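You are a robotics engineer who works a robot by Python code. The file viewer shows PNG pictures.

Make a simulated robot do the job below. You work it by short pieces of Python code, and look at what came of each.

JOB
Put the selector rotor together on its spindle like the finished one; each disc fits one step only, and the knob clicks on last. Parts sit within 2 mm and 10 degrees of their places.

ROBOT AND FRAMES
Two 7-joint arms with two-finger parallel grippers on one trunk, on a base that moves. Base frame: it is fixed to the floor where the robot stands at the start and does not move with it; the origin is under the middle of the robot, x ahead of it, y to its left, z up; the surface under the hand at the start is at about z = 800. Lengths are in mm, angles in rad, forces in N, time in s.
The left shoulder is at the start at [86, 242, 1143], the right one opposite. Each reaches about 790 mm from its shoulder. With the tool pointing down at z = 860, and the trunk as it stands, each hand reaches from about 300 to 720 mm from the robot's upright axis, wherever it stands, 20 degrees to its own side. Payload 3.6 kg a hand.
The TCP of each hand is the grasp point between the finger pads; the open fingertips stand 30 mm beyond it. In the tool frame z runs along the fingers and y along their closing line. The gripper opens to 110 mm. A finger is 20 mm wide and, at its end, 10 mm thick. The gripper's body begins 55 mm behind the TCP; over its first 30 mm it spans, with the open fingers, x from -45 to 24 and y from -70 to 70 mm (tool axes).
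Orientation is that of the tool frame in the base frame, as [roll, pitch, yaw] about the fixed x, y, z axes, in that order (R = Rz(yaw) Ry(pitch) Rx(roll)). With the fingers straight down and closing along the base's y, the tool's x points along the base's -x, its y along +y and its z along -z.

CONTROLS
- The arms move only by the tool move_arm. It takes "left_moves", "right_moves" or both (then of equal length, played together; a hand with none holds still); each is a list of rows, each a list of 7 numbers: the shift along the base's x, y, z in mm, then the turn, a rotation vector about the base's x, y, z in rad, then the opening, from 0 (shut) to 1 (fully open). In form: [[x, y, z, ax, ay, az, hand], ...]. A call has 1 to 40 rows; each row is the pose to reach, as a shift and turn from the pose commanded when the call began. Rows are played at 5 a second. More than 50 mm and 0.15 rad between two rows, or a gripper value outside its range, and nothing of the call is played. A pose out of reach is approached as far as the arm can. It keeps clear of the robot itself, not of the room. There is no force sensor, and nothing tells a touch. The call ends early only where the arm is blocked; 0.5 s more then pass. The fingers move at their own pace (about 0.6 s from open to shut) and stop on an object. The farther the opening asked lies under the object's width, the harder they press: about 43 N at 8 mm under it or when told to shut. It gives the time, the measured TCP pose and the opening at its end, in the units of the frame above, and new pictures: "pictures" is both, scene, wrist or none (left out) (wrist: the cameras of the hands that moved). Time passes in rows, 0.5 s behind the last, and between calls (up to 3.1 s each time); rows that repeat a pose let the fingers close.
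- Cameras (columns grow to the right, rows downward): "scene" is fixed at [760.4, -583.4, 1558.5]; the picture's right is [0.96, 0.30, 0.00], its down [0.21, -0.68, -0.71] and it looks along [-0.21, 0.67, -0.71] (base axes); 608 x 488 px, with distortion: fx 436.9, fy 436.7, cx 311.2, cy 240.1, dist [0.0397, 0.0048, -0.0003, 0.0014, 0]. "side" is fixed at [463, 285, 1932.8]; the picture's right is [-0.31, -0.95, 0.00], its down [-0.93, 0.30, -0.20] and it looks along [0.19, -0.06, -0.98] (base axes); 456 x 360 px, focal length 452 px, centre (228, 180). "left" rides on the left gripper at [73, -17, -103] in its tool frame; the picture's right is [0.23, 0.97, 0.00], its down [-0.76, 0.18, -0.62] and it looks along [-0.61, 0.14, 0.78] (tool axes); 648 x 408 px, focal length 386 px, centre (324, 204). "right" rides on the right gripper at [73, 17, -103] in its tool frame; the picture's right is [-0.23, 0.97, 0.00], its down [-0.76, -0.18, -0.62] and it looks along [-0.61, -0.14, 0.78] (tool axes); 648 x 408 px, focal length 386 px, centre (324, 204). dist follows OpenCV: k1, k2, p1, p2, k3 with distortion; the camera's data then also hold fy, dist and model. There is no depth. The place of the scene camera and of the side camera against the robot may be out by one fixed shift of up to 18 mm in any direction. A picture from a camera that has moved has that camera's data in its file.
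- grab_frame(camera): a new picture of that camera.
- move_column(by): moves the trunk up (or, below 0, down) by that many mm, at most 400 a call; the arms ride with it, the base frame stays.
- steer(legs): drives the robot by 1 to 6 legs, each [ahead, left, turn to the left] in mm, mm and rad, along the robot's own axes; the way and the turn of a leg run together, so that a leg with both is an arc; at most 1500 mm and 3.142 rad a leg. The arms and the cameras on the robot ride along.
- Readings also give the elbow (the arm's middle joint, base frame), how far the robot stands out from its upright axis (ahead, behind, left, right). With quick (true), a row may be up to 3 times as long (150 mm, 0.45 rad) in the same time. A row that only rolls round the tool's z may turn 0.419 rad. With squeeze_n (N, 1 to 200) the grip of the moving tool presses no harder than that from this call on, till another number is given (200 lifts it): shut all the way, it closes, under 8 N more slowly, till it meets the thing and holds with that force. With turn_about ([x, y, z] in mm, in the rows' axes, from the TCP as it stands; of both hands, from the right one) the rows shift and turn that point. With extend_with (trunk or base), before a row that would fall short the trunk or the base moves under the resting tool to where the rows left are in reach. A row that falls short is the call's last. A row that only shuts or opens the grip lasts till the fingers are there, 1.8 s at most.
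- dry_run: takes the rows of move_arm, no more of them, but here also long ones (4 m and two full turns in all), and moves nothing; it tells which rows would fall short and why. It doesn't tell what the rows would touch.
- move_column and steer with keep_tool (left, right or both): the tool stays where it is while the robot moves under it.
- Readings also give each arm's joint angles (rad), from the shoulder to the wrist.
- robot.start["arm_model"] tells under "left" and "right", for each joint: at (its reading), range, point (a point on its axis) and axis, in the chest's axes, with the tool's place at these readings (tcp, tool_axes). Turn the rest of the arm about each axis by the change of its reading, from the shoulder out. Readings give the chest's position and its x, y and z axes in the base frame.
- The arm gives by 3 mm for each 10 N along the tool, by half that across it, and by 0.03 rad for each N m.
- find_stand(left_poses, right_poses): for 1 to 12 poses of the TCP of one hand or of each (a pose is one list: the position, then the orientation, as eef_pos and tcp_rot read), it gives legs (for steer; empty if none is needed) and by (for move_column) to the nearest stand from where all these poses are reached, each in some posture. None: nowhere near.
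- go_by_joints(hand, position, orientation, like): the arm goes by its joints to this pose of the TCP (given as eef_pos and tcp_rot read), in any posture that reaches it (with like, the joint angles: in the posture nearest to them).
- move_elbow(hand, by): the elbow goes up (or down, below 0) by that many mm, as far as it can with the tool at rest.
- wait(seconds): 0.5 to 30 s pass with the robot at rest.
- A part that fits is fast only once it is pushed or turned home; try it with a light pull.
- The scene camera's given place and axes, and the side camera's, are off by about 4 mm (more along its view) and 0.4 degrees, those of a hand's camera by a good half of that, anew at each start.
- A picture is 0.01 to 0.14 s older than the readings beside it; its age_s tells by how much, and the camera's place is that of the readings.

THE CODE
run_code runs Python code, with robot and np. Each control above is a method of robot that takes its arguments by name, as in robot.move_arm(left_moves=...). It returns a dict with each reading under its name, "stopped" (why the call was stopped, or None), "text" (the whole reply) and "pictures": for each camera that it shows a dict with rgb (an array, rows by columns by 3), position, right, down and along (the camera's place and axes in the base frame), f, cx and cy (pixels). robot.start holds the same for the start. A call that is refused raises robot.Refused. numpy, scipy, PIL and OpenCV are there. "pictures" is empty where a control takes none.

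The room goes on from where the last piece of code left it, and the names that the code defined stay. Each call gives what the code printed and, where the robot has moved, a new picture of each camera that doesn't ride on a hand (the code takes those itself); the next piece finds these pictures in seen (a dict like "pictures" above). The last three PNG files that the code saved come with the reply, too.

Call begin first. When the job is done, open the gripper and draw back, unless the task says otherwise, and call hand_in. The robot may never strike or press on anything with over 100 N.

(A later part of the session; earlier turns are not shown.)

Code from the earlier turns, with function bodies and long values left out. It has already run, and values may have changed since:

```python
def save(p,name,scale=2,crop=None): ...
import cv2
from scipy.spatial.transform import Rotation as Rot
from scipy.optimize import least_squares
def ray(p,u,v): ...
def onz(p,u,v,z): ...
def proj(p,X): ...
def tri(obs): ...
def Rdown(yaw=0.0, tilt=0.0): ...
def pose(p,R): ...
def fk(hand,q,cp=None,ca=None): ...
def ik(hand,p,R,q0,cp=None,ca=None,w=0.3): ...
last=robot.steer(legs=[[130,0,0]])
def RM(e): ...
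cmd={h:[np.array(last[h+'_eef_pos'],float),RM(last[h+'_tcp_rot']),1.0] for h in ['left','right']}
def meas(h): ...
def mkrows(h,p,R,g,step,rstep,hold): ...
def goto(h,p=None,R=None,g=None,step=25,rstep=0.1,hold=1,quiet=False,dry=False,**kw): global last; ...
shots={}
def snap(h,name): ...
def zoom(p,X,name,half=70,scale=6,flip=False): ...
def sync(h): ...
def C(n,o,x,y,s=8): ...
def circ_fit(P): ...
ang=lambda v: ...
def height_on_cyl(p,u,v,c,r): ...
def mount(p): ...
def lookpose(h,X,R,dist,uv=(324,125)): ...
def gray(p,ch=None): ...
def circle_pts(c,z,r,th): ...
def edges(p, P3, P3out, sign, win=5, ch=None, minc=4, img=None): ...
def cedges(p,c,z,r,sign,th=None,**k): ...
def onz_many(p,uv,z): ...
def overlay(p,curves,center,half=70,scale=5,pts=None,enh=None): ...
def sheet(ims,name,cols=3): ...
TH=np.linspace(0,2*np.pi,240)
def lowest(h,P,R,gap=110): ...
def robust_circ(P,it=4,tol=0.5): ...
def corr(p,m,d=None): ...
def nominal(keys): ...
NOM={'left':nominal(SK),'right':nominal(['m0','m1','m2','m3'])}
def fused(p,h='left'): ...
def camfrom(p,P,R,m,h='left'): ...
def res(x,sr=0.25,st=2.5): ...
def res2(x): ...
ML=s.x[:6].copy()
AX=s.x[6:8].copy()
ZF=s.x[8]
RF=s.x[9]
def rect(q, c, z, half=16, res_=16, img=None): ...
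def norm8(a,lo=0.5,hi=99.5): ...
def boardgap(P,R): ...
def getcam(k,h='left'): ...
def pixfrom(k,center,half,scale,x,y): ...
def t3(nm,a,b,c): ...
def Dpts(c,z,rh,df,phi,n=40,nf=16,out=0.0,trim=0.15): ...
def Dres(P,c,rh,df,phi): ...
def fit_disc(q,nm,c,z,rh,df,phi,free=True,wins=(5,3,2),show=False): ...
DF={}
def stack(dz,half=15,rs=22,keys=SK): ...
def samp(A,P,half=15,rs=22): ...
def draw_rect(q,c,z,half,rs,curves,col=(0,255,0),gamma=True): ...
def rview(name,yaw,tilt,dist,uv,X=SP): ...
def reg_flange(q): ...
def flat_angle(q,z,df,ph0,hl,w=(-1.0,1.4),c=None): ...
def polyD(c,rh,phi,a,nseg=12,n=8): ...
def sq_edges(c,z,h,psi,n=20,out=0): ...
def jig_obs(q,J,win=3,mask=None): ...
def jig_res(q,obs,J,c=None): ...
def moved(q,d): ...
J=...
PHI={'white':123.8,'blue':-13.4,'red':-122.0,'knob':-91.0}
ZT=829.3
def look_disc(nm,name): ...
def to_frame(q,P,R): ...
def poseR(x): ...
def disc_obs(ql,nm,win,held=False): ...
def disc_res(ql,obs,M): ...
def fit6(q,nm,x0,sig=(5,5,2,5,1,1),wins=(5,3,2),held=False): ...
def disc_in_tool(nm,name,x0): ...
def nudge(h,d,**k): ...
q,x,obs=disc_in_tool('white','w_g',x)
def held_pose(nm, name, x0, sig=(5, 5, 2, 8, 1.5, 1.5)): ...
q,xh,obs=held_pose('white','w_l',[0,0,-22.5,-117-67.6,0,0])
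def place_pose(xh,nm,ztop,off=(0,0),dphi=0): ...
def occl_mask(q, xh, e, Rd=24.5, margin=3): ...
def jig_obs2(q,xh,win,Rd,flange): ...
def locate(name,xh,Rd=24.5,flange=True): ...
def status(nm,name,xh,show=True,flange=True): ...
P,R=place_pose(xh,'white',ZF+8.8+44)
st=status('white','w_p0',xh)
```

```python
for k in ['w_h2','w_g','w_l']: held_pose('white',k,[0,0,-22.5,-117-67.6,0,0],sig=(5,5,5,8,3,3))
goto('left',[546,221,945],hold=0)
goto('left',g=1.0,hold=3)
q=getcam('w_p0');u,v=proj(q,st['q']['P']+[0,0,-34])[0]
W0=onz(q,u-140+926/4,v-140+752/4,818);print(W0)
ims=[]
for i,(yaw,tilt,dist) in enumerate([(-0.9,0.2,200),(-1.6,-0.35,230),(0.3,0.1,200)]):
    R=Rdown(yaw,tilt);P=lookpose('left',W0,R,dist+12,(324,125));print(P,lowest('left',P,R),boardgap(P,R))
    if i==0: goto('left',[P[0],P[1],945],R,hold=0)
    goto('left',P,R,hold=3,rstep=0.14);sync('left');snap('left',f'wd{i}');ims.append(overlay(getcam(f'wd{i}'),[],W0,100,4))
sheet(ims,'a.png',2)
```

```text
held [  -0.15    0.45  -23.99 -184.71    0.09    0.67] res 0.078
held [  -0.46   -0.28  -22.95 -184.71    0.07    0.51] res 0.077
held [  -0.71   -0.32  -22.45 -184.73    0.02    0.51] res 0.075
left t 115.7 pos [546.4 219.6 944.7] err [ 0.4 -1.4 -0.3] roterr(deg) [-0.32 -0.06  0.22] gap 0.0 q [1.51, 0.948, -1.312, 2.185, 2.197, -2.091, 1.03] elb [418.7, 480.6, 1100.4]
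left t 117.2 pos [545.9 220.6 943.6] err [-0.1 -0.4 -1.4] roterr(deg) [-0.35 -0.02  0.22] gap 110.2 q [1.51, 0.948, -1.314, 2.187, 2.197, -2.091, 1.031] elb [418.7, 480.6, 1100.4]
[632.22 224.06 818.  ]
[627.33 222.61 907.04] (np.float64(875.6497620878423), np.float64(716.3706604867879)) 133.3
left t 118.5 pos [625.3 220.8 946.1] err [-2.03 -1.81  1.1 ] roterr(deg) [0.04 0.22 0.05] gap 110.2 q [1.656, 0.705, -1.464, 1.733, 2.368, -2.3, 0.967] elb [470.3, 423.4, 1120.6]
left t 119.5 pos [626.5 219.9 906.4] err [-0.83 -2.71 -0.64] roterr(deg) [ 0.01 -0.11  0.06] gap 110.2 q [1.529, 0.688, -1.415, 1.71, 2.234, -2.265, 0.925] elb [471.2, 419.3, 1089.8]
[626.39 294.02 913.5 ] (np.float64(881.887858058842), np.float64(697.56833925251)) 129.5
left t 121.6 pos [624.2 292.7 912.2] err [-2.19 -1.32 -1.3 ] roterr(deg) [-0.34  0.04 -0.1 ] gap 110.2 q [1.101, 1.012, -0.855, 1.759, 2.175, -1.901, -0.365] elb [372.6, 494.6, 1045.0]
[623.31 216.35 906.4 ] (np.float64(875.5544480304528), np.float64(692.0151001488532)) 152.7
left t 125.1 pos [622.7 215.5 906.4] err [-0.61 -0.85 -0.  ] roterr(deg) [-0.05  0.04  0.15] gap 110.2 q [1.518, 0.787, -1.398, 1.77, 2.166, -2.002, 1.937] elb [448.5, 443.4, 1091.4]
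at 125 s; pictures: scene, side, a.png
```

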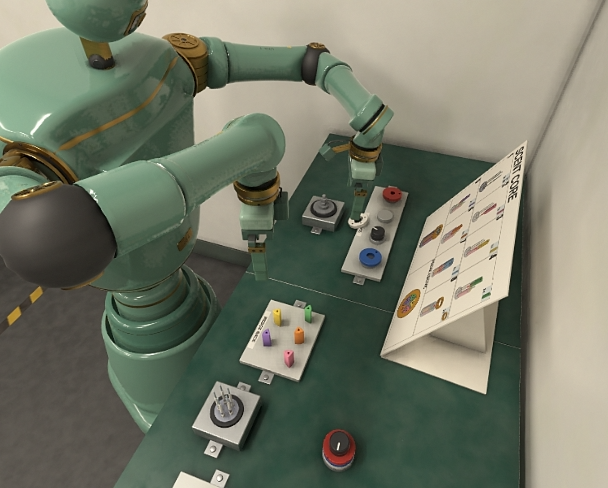

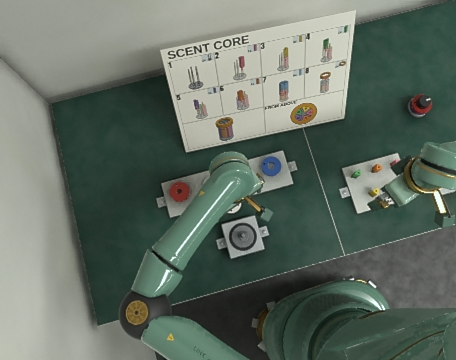

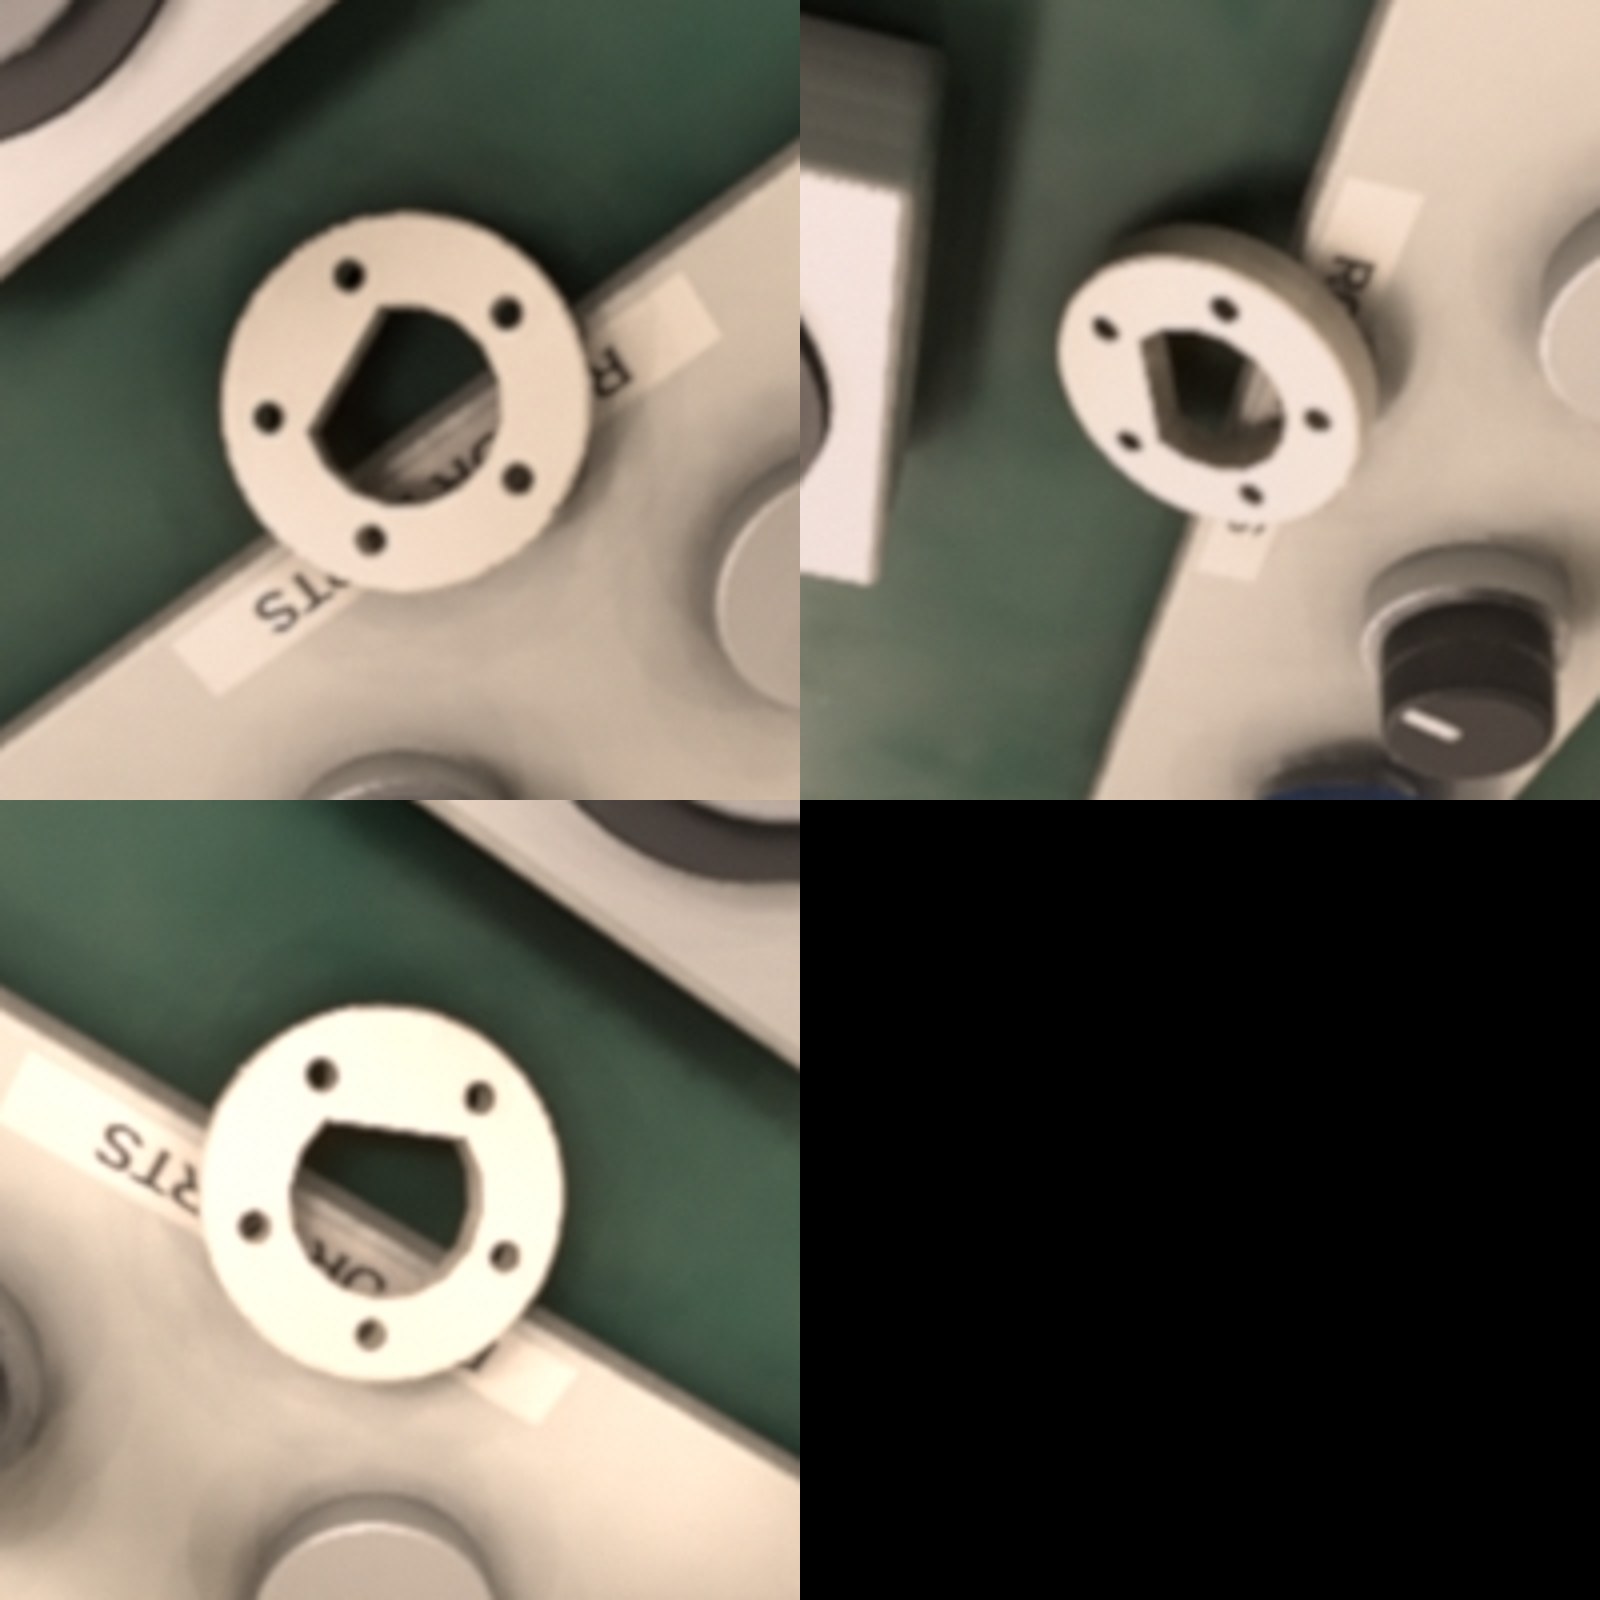

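```python
def pf(k,x,y): return pixfrom(k,W0,100,4,x,y)
H=[tri([pf('wd0',*a),pf('wd1',b[0]-800,b[1]),pf('wd2',c[0],c[1]-800)]) for a,b,c in [((349,275),(1105,328),(480,1097)),((507,313),(1224,308),(505,1256)),((517,478),(1317,419),(371,1334)),((371,539),(1251,494),(254,1226)),((268,417),(1129,441),(321,1074))]]
for h_ in H: print(h_)
HP=np.array([h_[0] for h_ in H]);c=HP.mean(0);n=np.linalg.svd(HP-c)[2][2];n*=np.sign(n[2]);print(c,n,np.degrees(np.arccos(n[2])))
fd=c-HP[2];rv=np.cross([0,0,1],n);rv=rv/np.linalg.norm(rv)*np.degrees(np.arccos(n[2]))
f0=Rot.from_rotvec(np.radians(rv)).inv().apply(fd)
x0=np.r_[c,ang(f0),rv[:2]];print(x0)
xs=[]
for k in ['wd0','wd1','wd2']:
    x,obs,r_=fit6(getcam(k),'white',x0,sig=(3,3,3,5,4,4));print(x,r_);xs.append(x)
xw=np.mean(xs,0)
def tool_for(xd,yaw): return Rot.from_rotvec(np.radians([xd[4],xd[5],0])).as_matrix()@Rdown(yaw)
yawg=np.radians(-51.5-(123.8-xw[3]-360 if xw[3]<0 else 123.8-xw[3]));print(np.degrees(yawg))
Rg=tool_for(xw,yawg);Pg=xw[:3]-Rg[:,2]*22
print(Pg,'cam',Pg+Rg@NOM['left'][0],lowest('left',Pg,Rg,66));q_,e_=ik('left',Pg,Rg,np.array(last['left_joint angles']));print(q_,e_)
print((Pg+np.array([[x,y,30] for x in(-10,10) for y in(-43,-25,25,43)])@Rg.T))
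# tray top height
q0,q1,q2=getcam('wd0'),getcam('wd1'),getcam('wd2')
print('label corner',tri([pf('wd0',217,697),pf('wd1',1256-800,581)]),tri([pf('wd0',720,335),pf('wd1',1422-800,193),pf('wd2',540,1424-800)]))
```

```text
(array([616.41, 227.71, 810.53]), [0.34, 0.16, 0.32])
(array([632.26, 241.2 , 816.11]), [0.33, 0.2, 0.33])
(array([649.11, 229.43, 822.36]), [0.41, 0.14, 0.39])
(array([643.76, 208.59, 820.69]), [0.52, 0.19, 0.45])
(array([623.51, 207.48, 813.4 ]), [0.45, 0.19, 0.41])
[633.01 222.88 816.62] [-0.34  0.01  0.94] 19.911145995028864
[ 633.01  222.88  816.62 -159.17   -0.74  -19.9 ]
[ 633.09  223.25  816.52 -159.86   -4.81  -17.22] 0.11778292696964776
[ 632.88  222.94  817.15 -159.49   -0.63  -19.38] 0.1923730874129106
[ 632.83  222.4   818.18 -159.16    0.4   -19.51] 0.11008465334051643
25.195157606033607
[625.88 223.5  838.11] cam [537.47 179.08 917.48] (np.float64(799.9388464804156), np.float64(674.8302198185371))
[ 1.25  0.91 -1.37  2.01  1.4  -1.6   2.04] 0.0008702550823465908
[[661.24 188.13 819.48]
 [654.06 204.37 816.55]
 [634.12 249.49 808.42]
 [626.93 265.74 805.5 ]
 [644.06 179.53 813.92]
 [636.88 195.77 810.99]
 [616.93 240.9  802.86]
 [609.75 257.14 799.94]]
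label corner (array([651.67, 173.56, 810.43]), [0.27, 0.27]) (array([654.72, 262.12, 810.01]), [0.1, 0.15, 0.22])
at 125 s; pictures: none, as the robot has not moved
```

```python
xw=np.array([632.95,222.85,816.8,-159.3,-0.6,-19.8])
Rg=tool_for(xw,np.radians(6));Pg=xw[:3]-Rg[:,2]*21.8
print(Pg,'cam',Pg+Rg@NOM['left'][0]);print((Pg+np.array([[x,y,30] for x in(-10,10) for y in(-41,-25,25,41)])@Rg.T))
goto('left',Pg-Rg[:,2]*30+[8,0,30],Rg,g=0.56,hold=0)
goto('left',Pg-Rg[:,2]*16,Rg,step=12,hold=3);sync('left')
def disc_in_tool(nm,name,x0,sig=(5,5,2.0,5,1,1)):
    p=snap('left',name);q=getcam(name)
    x,obs,r_=fit6(q,nm,x0,sig=sig)
    loc=q['RR'].T@(x[:3]-q['P'])
    print('disc',x,'res',round(r_,3),'tcp',q['P'],'disc-tcp',x[:3]-q['P'],'in tool',loc,'normal in tool',np.degrees(q['RR'].T@poseR(x)[:,2])[:2])
    return q,x,obs,loc
q,x,obs,loc=disc_in_tool('white','w2_h1',xw)
overlay(q,[],x[:3],130,4,np.vstack([o[2] for o in obs])).save('a.png')
```

```text
[625.57 223.07 837.31] cam [524.34 198.75 909.77]
[[649.05 183.06 814.31]
 [647.5  198.97 813.58]
 [642.67 248.69 811.3 ]
 [641.13 264.59 810.57]
 [630.33 180.94 807.6 ]
 [628.78 196.85 806.87]
 [623.95 246.56 804.59]
 [622.41 262.47 803.86]]
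left t 126.5 pos [622.8 222.5 896.6] err [-0.6  -0.88  1.07] roterr(deg) [-0.26 -0.18 -0.01] gap 62.4 q [1.346, 0.932, -1.312, 2.115, 1.562, -1.773, 1.805] elb [414.5, 474.2, 1067.5]
left t 128.0 pos [618.9 223.1 853.9] err [-1.25 -0.14  1.54] roterr(deg) [-0.26 -0.18 -0.01] gap 62.4 q [1.244, 0.922, -1.333, 2.08, 1.417, -1.681, 1.766] elb [405.6, 473.2, 1044.3]
disc [ 633.13  222.34  816.77 -159.22   -0.68  -19.92] res 0.052 tcp [618.44 222.47 853.21] disc-tcp [ 14.69  -0.13 -36.45] in tool [-1.44  0.29 39.27] normal in tool [ 0.03 -0.17]
at 128 s; pictures: scene, side, a.png
```

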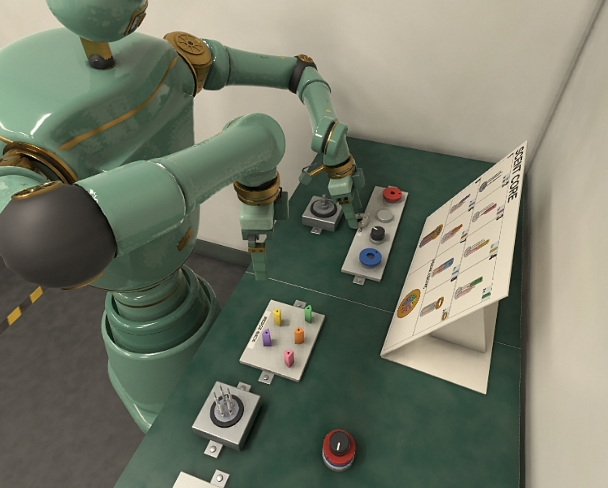

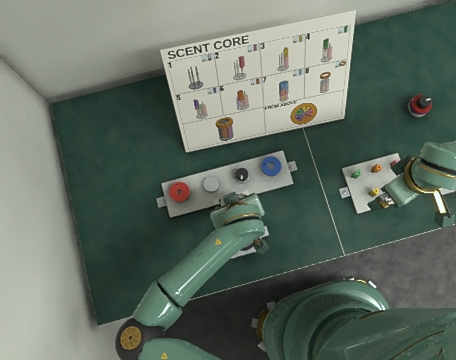

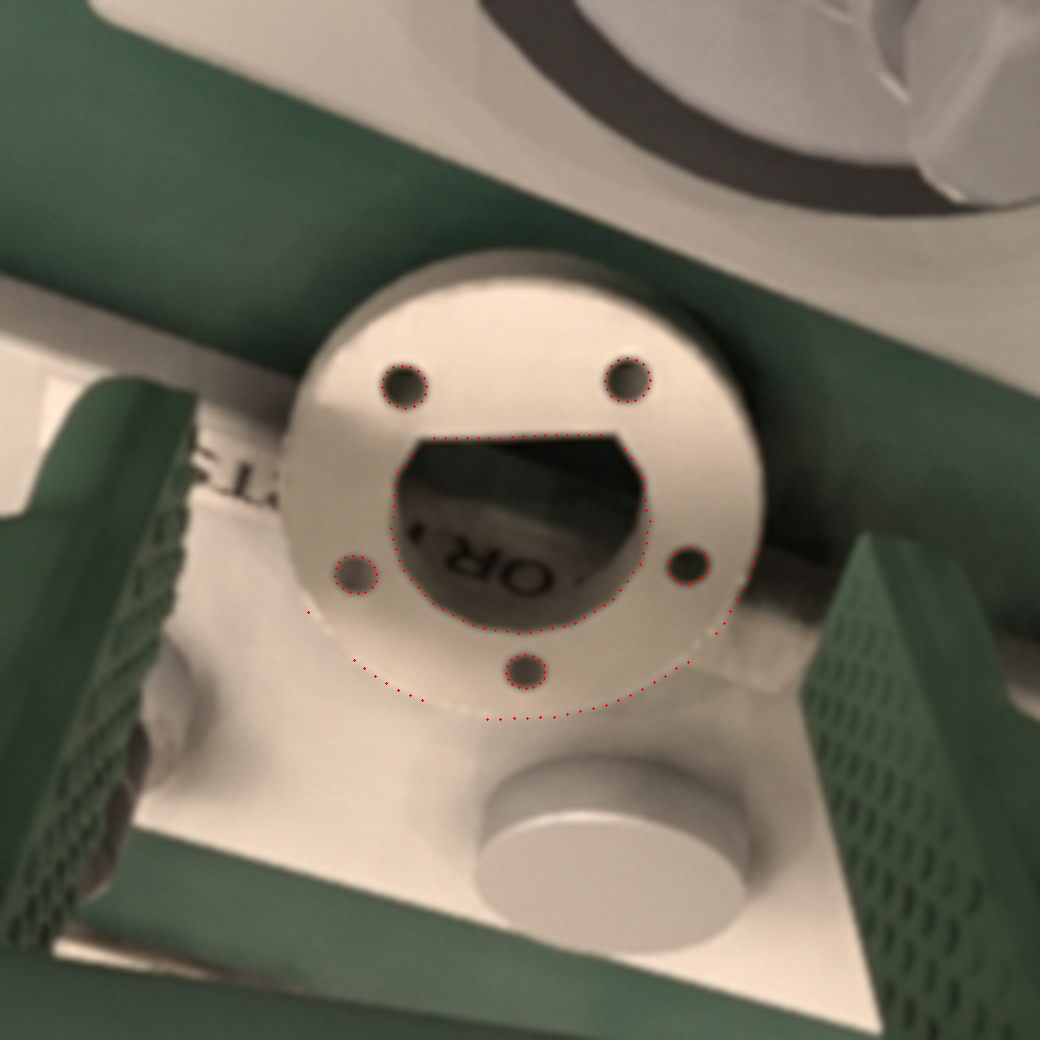

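```python
nudge('left',q['RR']@(loc-[0,0,22.3]),step=6,hold=3)
q,x,obs,loc=disc_in_tool('white','w2_h2',x)
overlay(q,[],x[:3],130,4,np.vstack([o[2] for o in obs])).save('a.png')
```

```text
left t 129.3 pos [625.1 224.  837.6] err [-2.14  0.57  0.72] roterr(deg) [-0.26 -0.18 -0.01] gap 62.4 q [1.215, 0.904, -1.337, 2.032, 1.372, -1.637, 1.726] elb [404.6, 471.1, 1037.4]
disc [ 633.3   222.9   816.67 -159.21   -0.62  -20.04] res 0.048 tcp [625.21 224.06 837.65] disc-tcp [  8.08  -1.17 -20.97] in tool [-0.35 -0.88 22.49] normal in tool [ 0.12 -0.23]
at 129 s; pictures: scene, side, a.png
```

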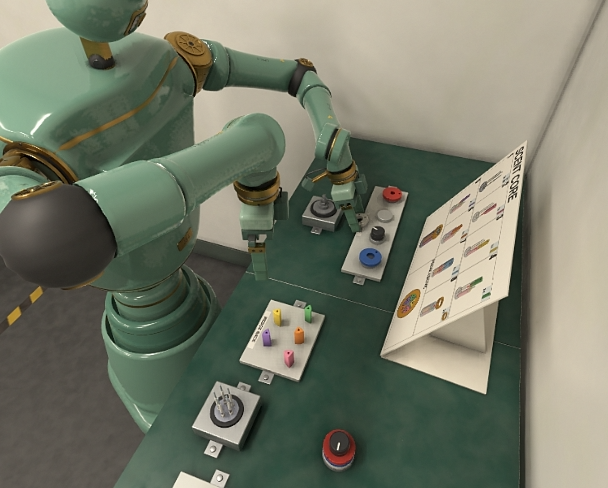

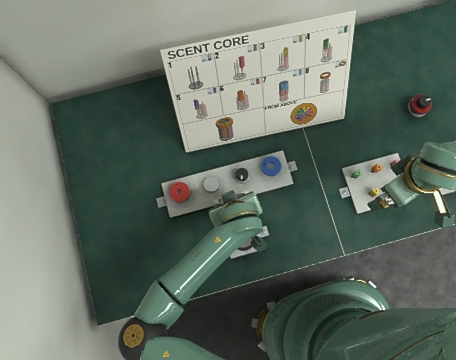

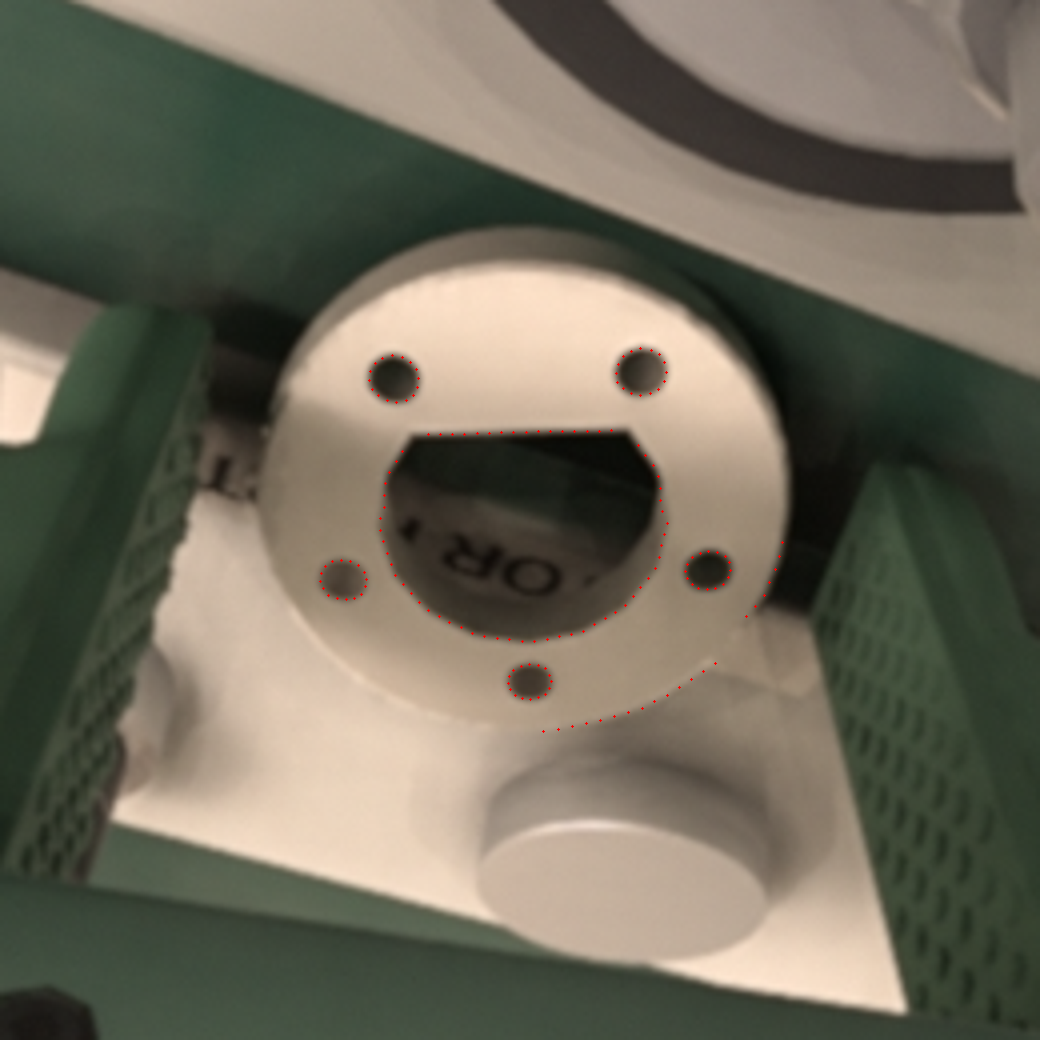

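```python
nudge('left',q['RR']@(loc-[0,-0.3,21.8]),g=0.48,hold=2)
goto('left',g=0.0,hold=6,squeeze_n=200)
snap('left','w2_g');_,xh,_=held_pose('white','w2_g',[0,0,-22,-165.3,0,0],sig=(5,5,5,8,3,3))
nudge('left',-Rg[:,2]*8,step=3,hold=1)
for i in range(3):
    snap('left','w2_l');_,xh,obs=held_pose('white','w2_l',xh,sig=(5,5,5,8,3,3))
    last=robot.wait(seconds=2);print(last['left_finger_gap'])
snap('left','w2_l');q,xh,obs=held_pose('white','w2_l',xh,sig=(5,5,5,8,3,3))
overlay(q,[],xh[:3],130,4,np.vstack([o[2] for o in obs])).save('a.png')
```

```text
left t 130.7 pos [626.7 222.6 837.7] err [-1.16 -0.28  1.32] roterr(deg) [-0.27 -0.06 -0.01] gap 52.3 q [1.216, 0.899, -1.337, 2.026, 1.375, -1.639, 1.726] elb [404.4, 464.3, 1037.1]
left t 132.5 pos [626.2 223.1 837.2] err [-1.66  0.22  0.82] roterr(deg) [-0.34  0.05 -0.09] gap 48.7 q [1.215, 0.901, -1.337, 2.026, 1.375, -1.639, 1.724] elb [407.3, 470.4, 1035.9]
held [  -0.15   -0.19  -21.66 -165.14   -0.02   -0.1 ] res 0.046
left t 133.6 pos [624.3 223.2 845.5] err [-0.85  0.23  1.59] roterr(deg) [-0.34  0.05 -0.09] gap 48.7 q [1.229, 0.908, -1.333, 2.046, 1.398, -1.658, 1.738] elb [406.4, 469.9, 1039.7]
held [  -0.2    -0.22  -21.59 -165.15   -0.05   -0.03] res 0.046
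48.7
held [  -0.18   -0.21  -21.62 -165.15   -0.     -0.  ] res 0.045
48.7
held [  -0.21   -0.22  -21.58 -165.16   -0.06    0.02] res 0.044
48.7
held [  -0.21   -0.21  -21.58 -165.16   -0.06    0.06] res 0.047
at 140 s; pictures: scene, side, a.png
```

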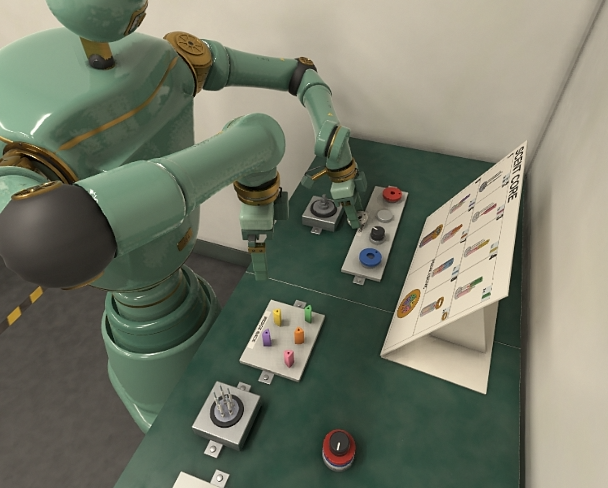

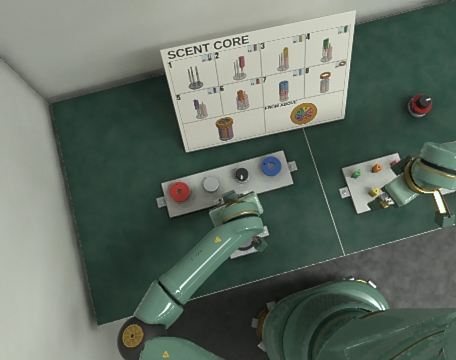

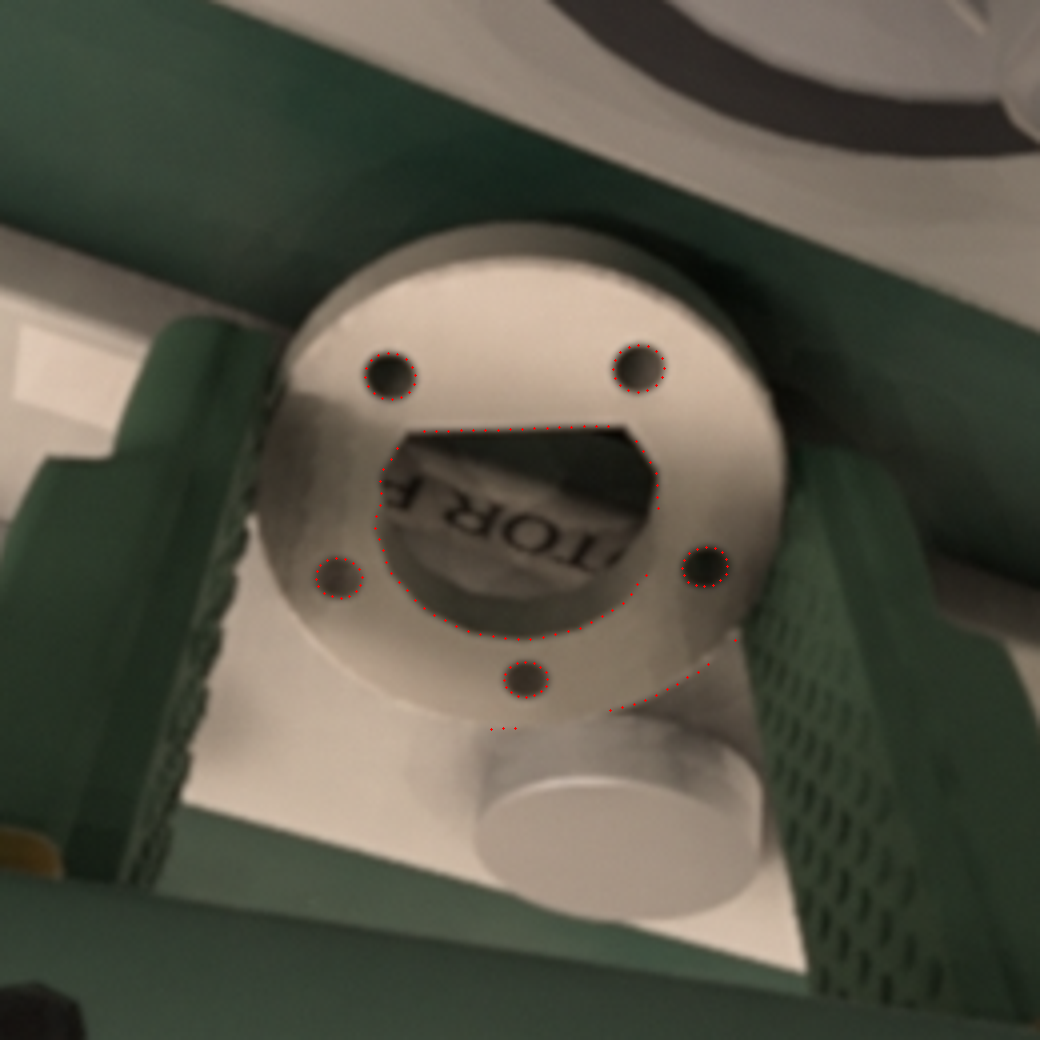

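```python
def check(nm,xh,name='tmp',w=(40,52)):
    g=last['left_finger_gap'];assert w[0]<g<w[1],'lost it'
    snap('left',name);return held_pose(nm,name,xh,sig=(2,2,2,4,2,2))[1]
goto('left',[632,223,868],Rdown(np.radians(6)),step=6,rstep=0.05,hold=1);xh=check('white',xh)
P,R=place_pose(xh,'white',ZF+8.8+43);print(P,np.degrees(Rot.from_matrix(R@Rdown().T).as_rotvec()))
goto('left',[632,223,868],R,step=6,rstep=0.06,hold=1);xh=check('white',xh)
goto('left',[625,223,914],R,step=8,hold=1);xh=check('white',xh)
goto('left',[P[0],P[1],914],R,step=7,hold=3);xh=check('white',xh)
st=status('white','w_p0',xh)
```

```text
left t 141.4 pos [631.2 221.9 868.1] err [-0.8 -1.1  0.1] roterr(deg) [-0.14 -0.13 -0.29] gap 48.7 q [1.407, 0.792, -1.37, 1.787, 1.932, -1.906, 1.686] elb [445.5, 439.9, 1068.0]
held [  -0.51   -0.25  -21.13 -165.26   -0.47    0.21] res 0.077
[546.06 221.03 910.36] [  0.     0.   -70.94]
left t 146.3 pos [630.6 223.6 869.2] err [-1.4  0.6  1.2] roterr(deg) [-0.43  0.01  0.15] gap 48.7 q [1.286, 0.771, -1.208, 1.785, 1.934, -2.035, 0.384] elb [435.6, 439.7, 1040.9]
held [  -0.32   -0.25  -21.47 -165.19   -0.38    0.01] res 0.049
left t 148.0 pos [623.1 222.  914.5] err [-1.9 -1.   0.5] roterr(deg) [-0.43  0.01  0.15] gap 48.7 q [1.407, 0.803, -1.234, 1.85, 2.086, -2.112, 0.48] elb [441.4, 447.5, 1068.6]
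held [  -0.42   -0.25  -21.19 -165.19   -0.23    0.55] res 0.065
left t 151.2 pos [547.1 219.7 913.2] err [ 1.04 -1.33 -0.8 ] roterr(deg) [-0.43  0.01  0.15] gap 48.7 q [1.381, 0.932, -1.26, 2.173, 2.101, -2.089, 0.67] elb [414.2, 477.7, 1073.7]
held [  -0.39   -0.26  -21.25 -165.11   -0.25    0.2 ] res 0.047
held [  -0.38   -0.26  -21.26 -165.13   -0.25    0.21] res 0.047
corr [-0.39  0.39  0.1   0.01 -0.   -0.  ] n [('top', 8), ('bot', 44), ('fl', 49), ('side', 15)]
  TCP [546.18 219.14 914.13] TCP-cmd [ 0.13 -1.89  0.13]
  disc top off [ 0.12 -2.16] bottom off [ 0.06 -2.21] bottom above flange 46.63 dphi 0.29 normal [0.42 0.29]
at 151 s; pictures: scene, side, a.png
```

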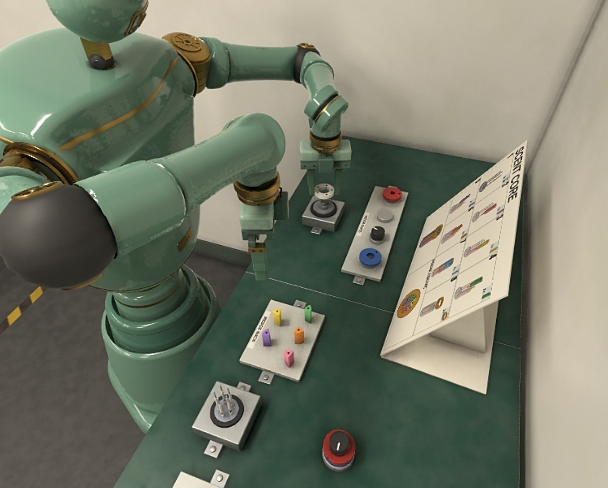

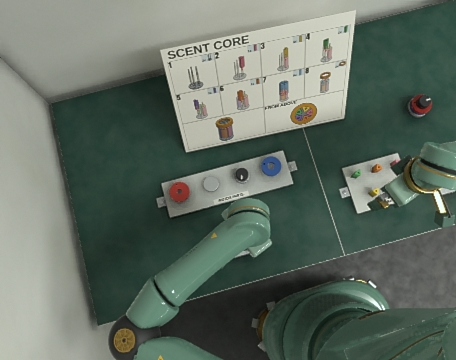

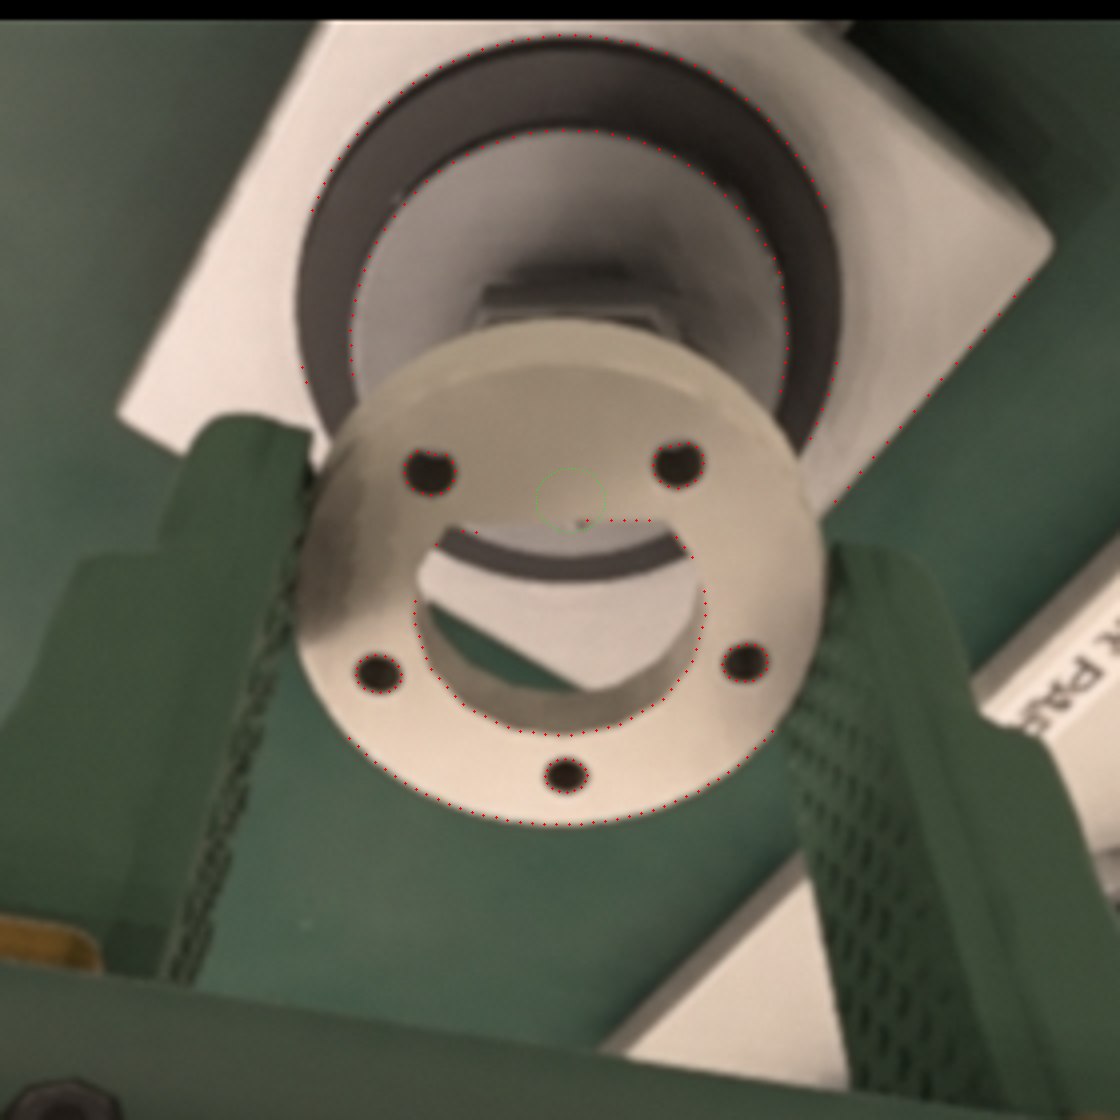

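```python
def turn(h,rvdeg): return Rot.from_rotvec(np.radians(rvdeg)).as_matrix()@cmd[h][1]
def align(st,h,off=(0,0),rv=(0,0),step=4,gain=1.0,hold=3):
    d=np.r_[(np.array(off)-st['off'])*gain,h-st['h']]
    goto('left',cmd['left'][0]+d,turn('left',[rv[0],rv[1],-st['dphi']*gain]),step=step,hold=hold)
n1=np.array([np.cos(np.radians(123.8)),np.sin(np.radians(123.8))])
align(st,22,off=0.8*n1,rv=(0.3,-0.15))
st=status('white','w_p1',st['xh'])
```

```text
left t 153.3 pos [543.3 223.6 888.8] err [-2.25 -0.3  -0.57] roterr(deg) [0.11 0.01 0.38] gap 48.7 q [1.307, 0.939, -1.265, 2.171, 2.002, -2.051, 0.632] elb [406.4, 476.2, 1062.8]
held [  -0.34   -0.26  -21.4  -165.15   -0.19   -0.01] res 0.046
corr [ 0.17 -0.15 -0.12 -0.02 -0.03  0.01] n [('bot', 44), ('fl', 21), ('side', 10)]
  TCP [544.11 223.4  889.49] TCP-cmd [-1.44 -0.51  0.12]
  disc top off [-1.85  2.34] bottom off [-1.85  2.39] bottom above flange 21.86 dphi 0.19 normal [ 0.04 -0.29]
at 153 s; pictures: scene, side, a.png
```

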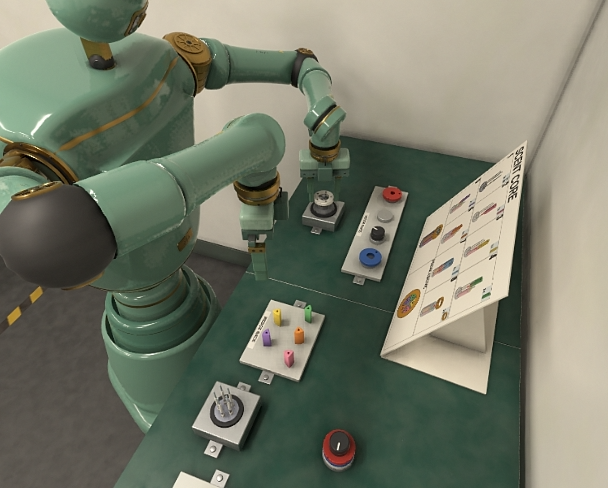

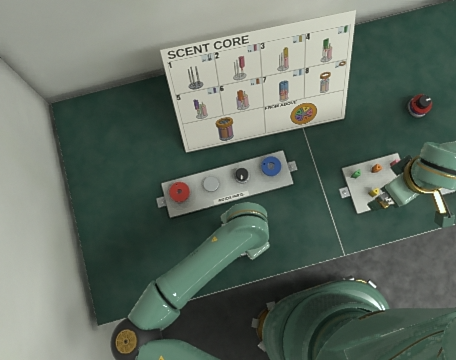

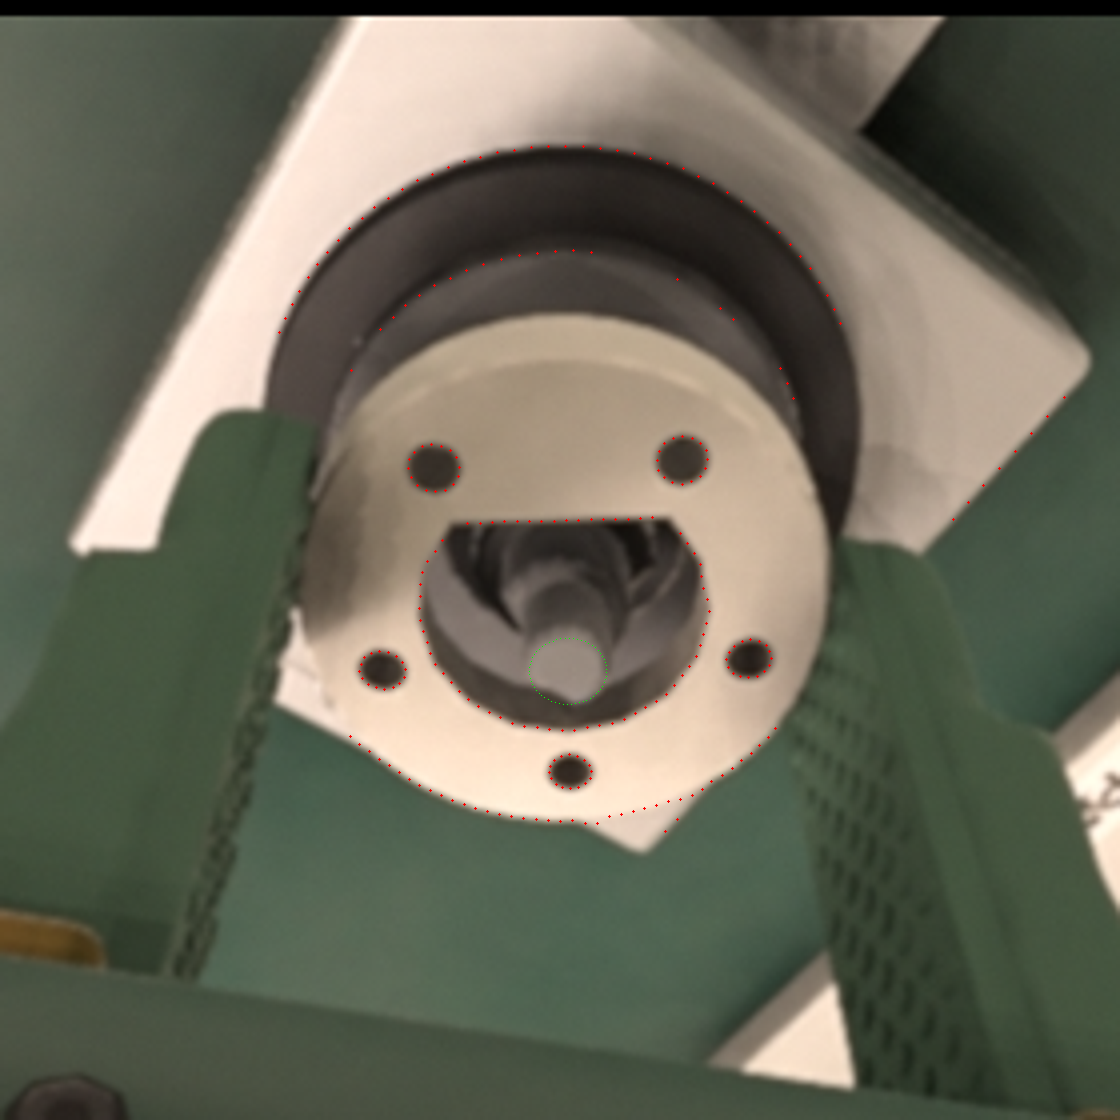

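```python
align(st,20.5,off=0.9*n1,gain=0.85)
st=status('white','w_p2',st['xh'],show=False)
align(st,12.5,off=0.9*n1,gain=0.7,step=2)
st=status('white','w_p3',st['xh'])
```

```text
left t 154.2 pos [545.7 221.5 888.5] err [-1.   -1.01  0.49] roterr(deg) [-0.02  0.03  0.03] gap 48.7 q [1.306, 0.932, -1.265, 2.164, 1.998, -2.051, 0.621] elb [408.5, 474.2, 1062.7]
held [  -0.35   -0.26  -21.36 -165.14   -0.18    0.08] res 0.044
corr [-0.16  0.94  0.11  0.02 -0.02 -0.01] n [('bot', 44), ('fl', 24), ('side', 9)]
  TCP [545.42 222.38 888.4 ] TCP-cmd [-1.28 -0.13  0.38]
  disc top off [-0.55  1.3 ] bottom off [-0.56  1.34] bottom above flange 20.8 dphi -0.29 normal [ 0.08 -0.28]
left t 155.9 pos [546.6 221.7 879.3] err [-0.14 -0.4  -0.41] roterr(deg) [-0.03  0.08 -0.17] gap 48.7 q [1.283, 0.927, -1.267, 2.154, 1.967, -2.037, 0.609] elb [407.6, 473.0, 1053.3]
held [  -0.29   -0.24  -21.5  -165.21   -0.23   -0.04] res 0.06
corr [-0.19  0.13  0.65 -0.   -0.02  0.02] n [('bot', 44), ('fl', 6), ('side', 14), ('side', 5)]
  TCP [545.99 221.44 879.73] TCP-cmd [-0.75 -0.65  0.02]
  disc top off [0.06 0.32] bottom off [0.05 0.34] bottom above flange 12.0 dphi -0.34 normal [ 0.11 -0.16]
at 156 s; pictures: scene, side, a.png
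```

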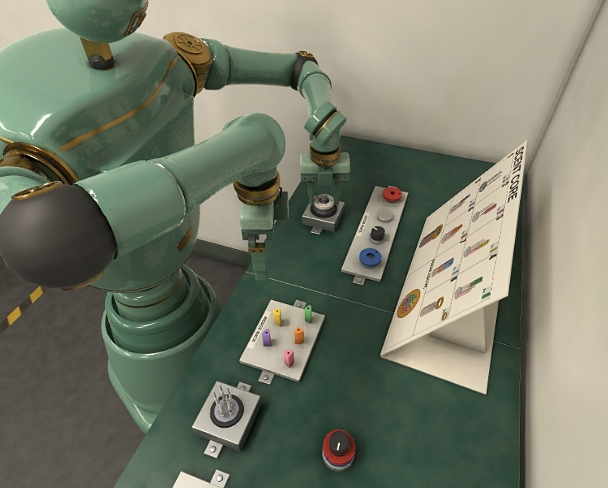

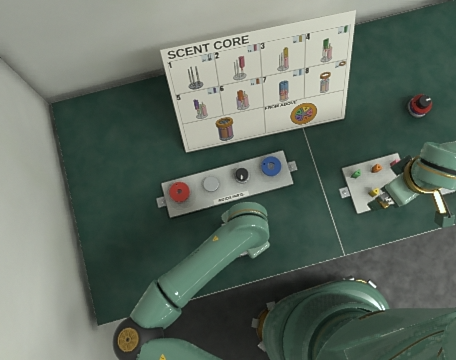

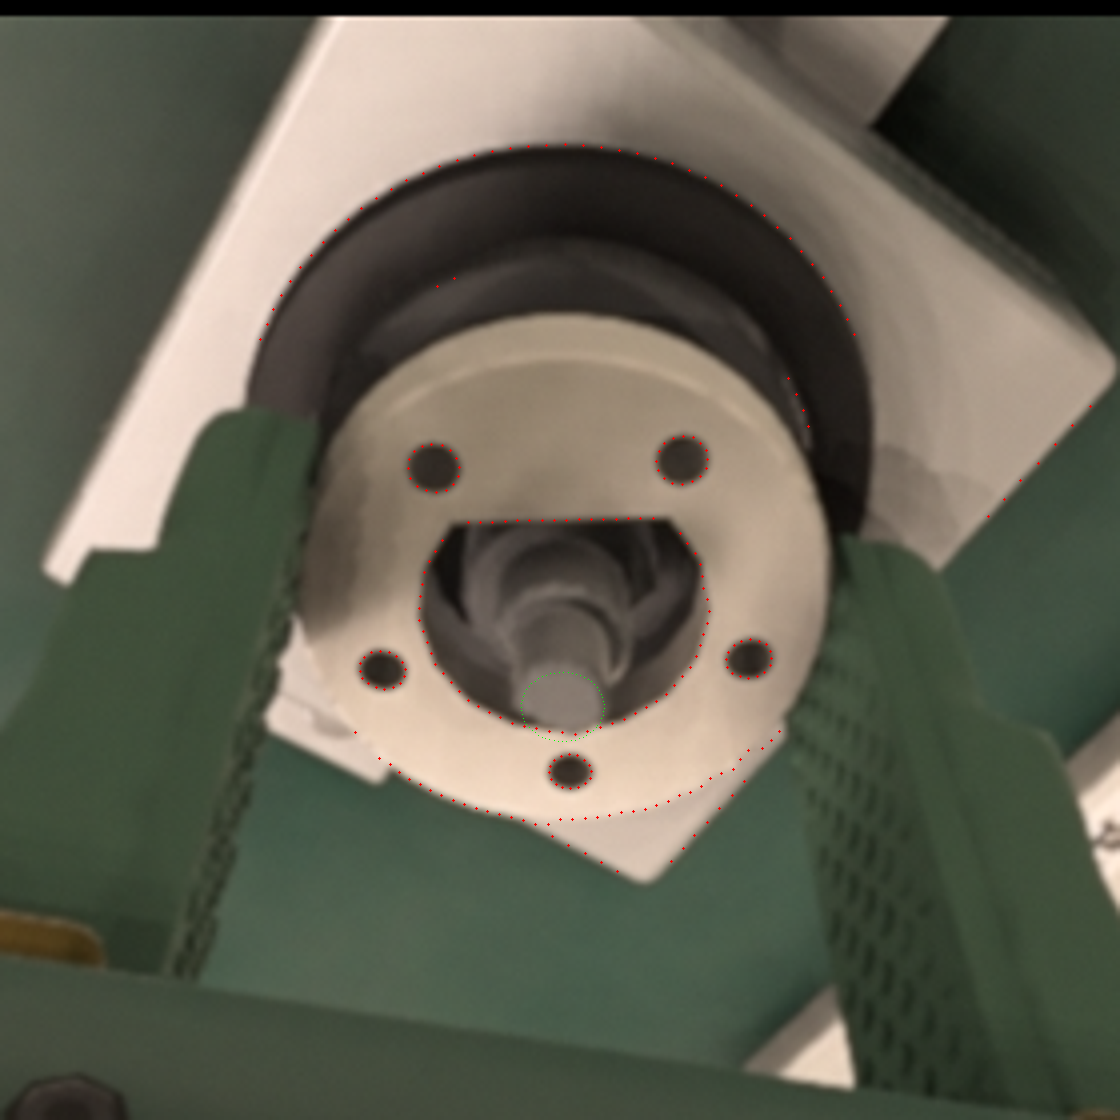

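```python
align(st,9.8,off=(0,0.15),gain=0.6,step=1.5)
st=status('white','w_p4',st['xh'],show=False)
align(st,6.0,off=(0,0.1),gain=0.5,step=1)
st=status('white','w_p5',st['xh'])
```

```text
left t 157.0 pos [545.7 221.2 877.7] err [-1.01 -0.78  0.19] roterr(deg) [0.11 0.01 0.03] gap 48.7 q [1.279, 0.925, -1.269, 2.155, 1.96, -2.032, 0.616] elb [411.5, 472.5, 1056.7]
held [  -0.27   -0.22  -21.56 -165.24   -0.4    -0.13] res 0.067
corr [-0.58  0.05  0.61 -0.01 -0.01  0.03] n [('bot', 44), ('fl', 5), ('side', 15), ('side', 6)]
  TCP [545.32 221.02 877.92] TCP-cmd [-1.39 -0.97  0.4 ]
  disc top off [-0.6  -0.08] bottom off [-0.64 -0.06] bottom above flange 10.12 dphi 0.07 normal [ 0.27 -0.14]
left t 158.7 pos [546.1 221.7 873.7] err [-0.93 -0.36  0.31] roterr(deg) [ 0.15 -0.1   0.06] gap 48.7 q [1.269, 0.927, -1.269, 2.152, 1.944, -2.025, 0.609] elb [405.4, 472.0, 1051.3]
held [  -0.32   -0.23  -21.46 -165.2    -0.35    0.1 ] res 0.074
corr [-0.11 -0.75  0.46 -0.03 -0.01  0.03] n [('bot', 44), ('fl', 4), ('side', 15), ('side', 9)]
  TCP [545.23 221.46 873.94] TCP-cmd [-1.8  -0.6   0.55]
  disc top off [-0.68  0.39] bottom off [-0.7   0.44] bottom above flange 6.24 dphi 0.08 normal [ 0.18 -0.34]
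at 159 s; pictures: scene, side, a.png
```

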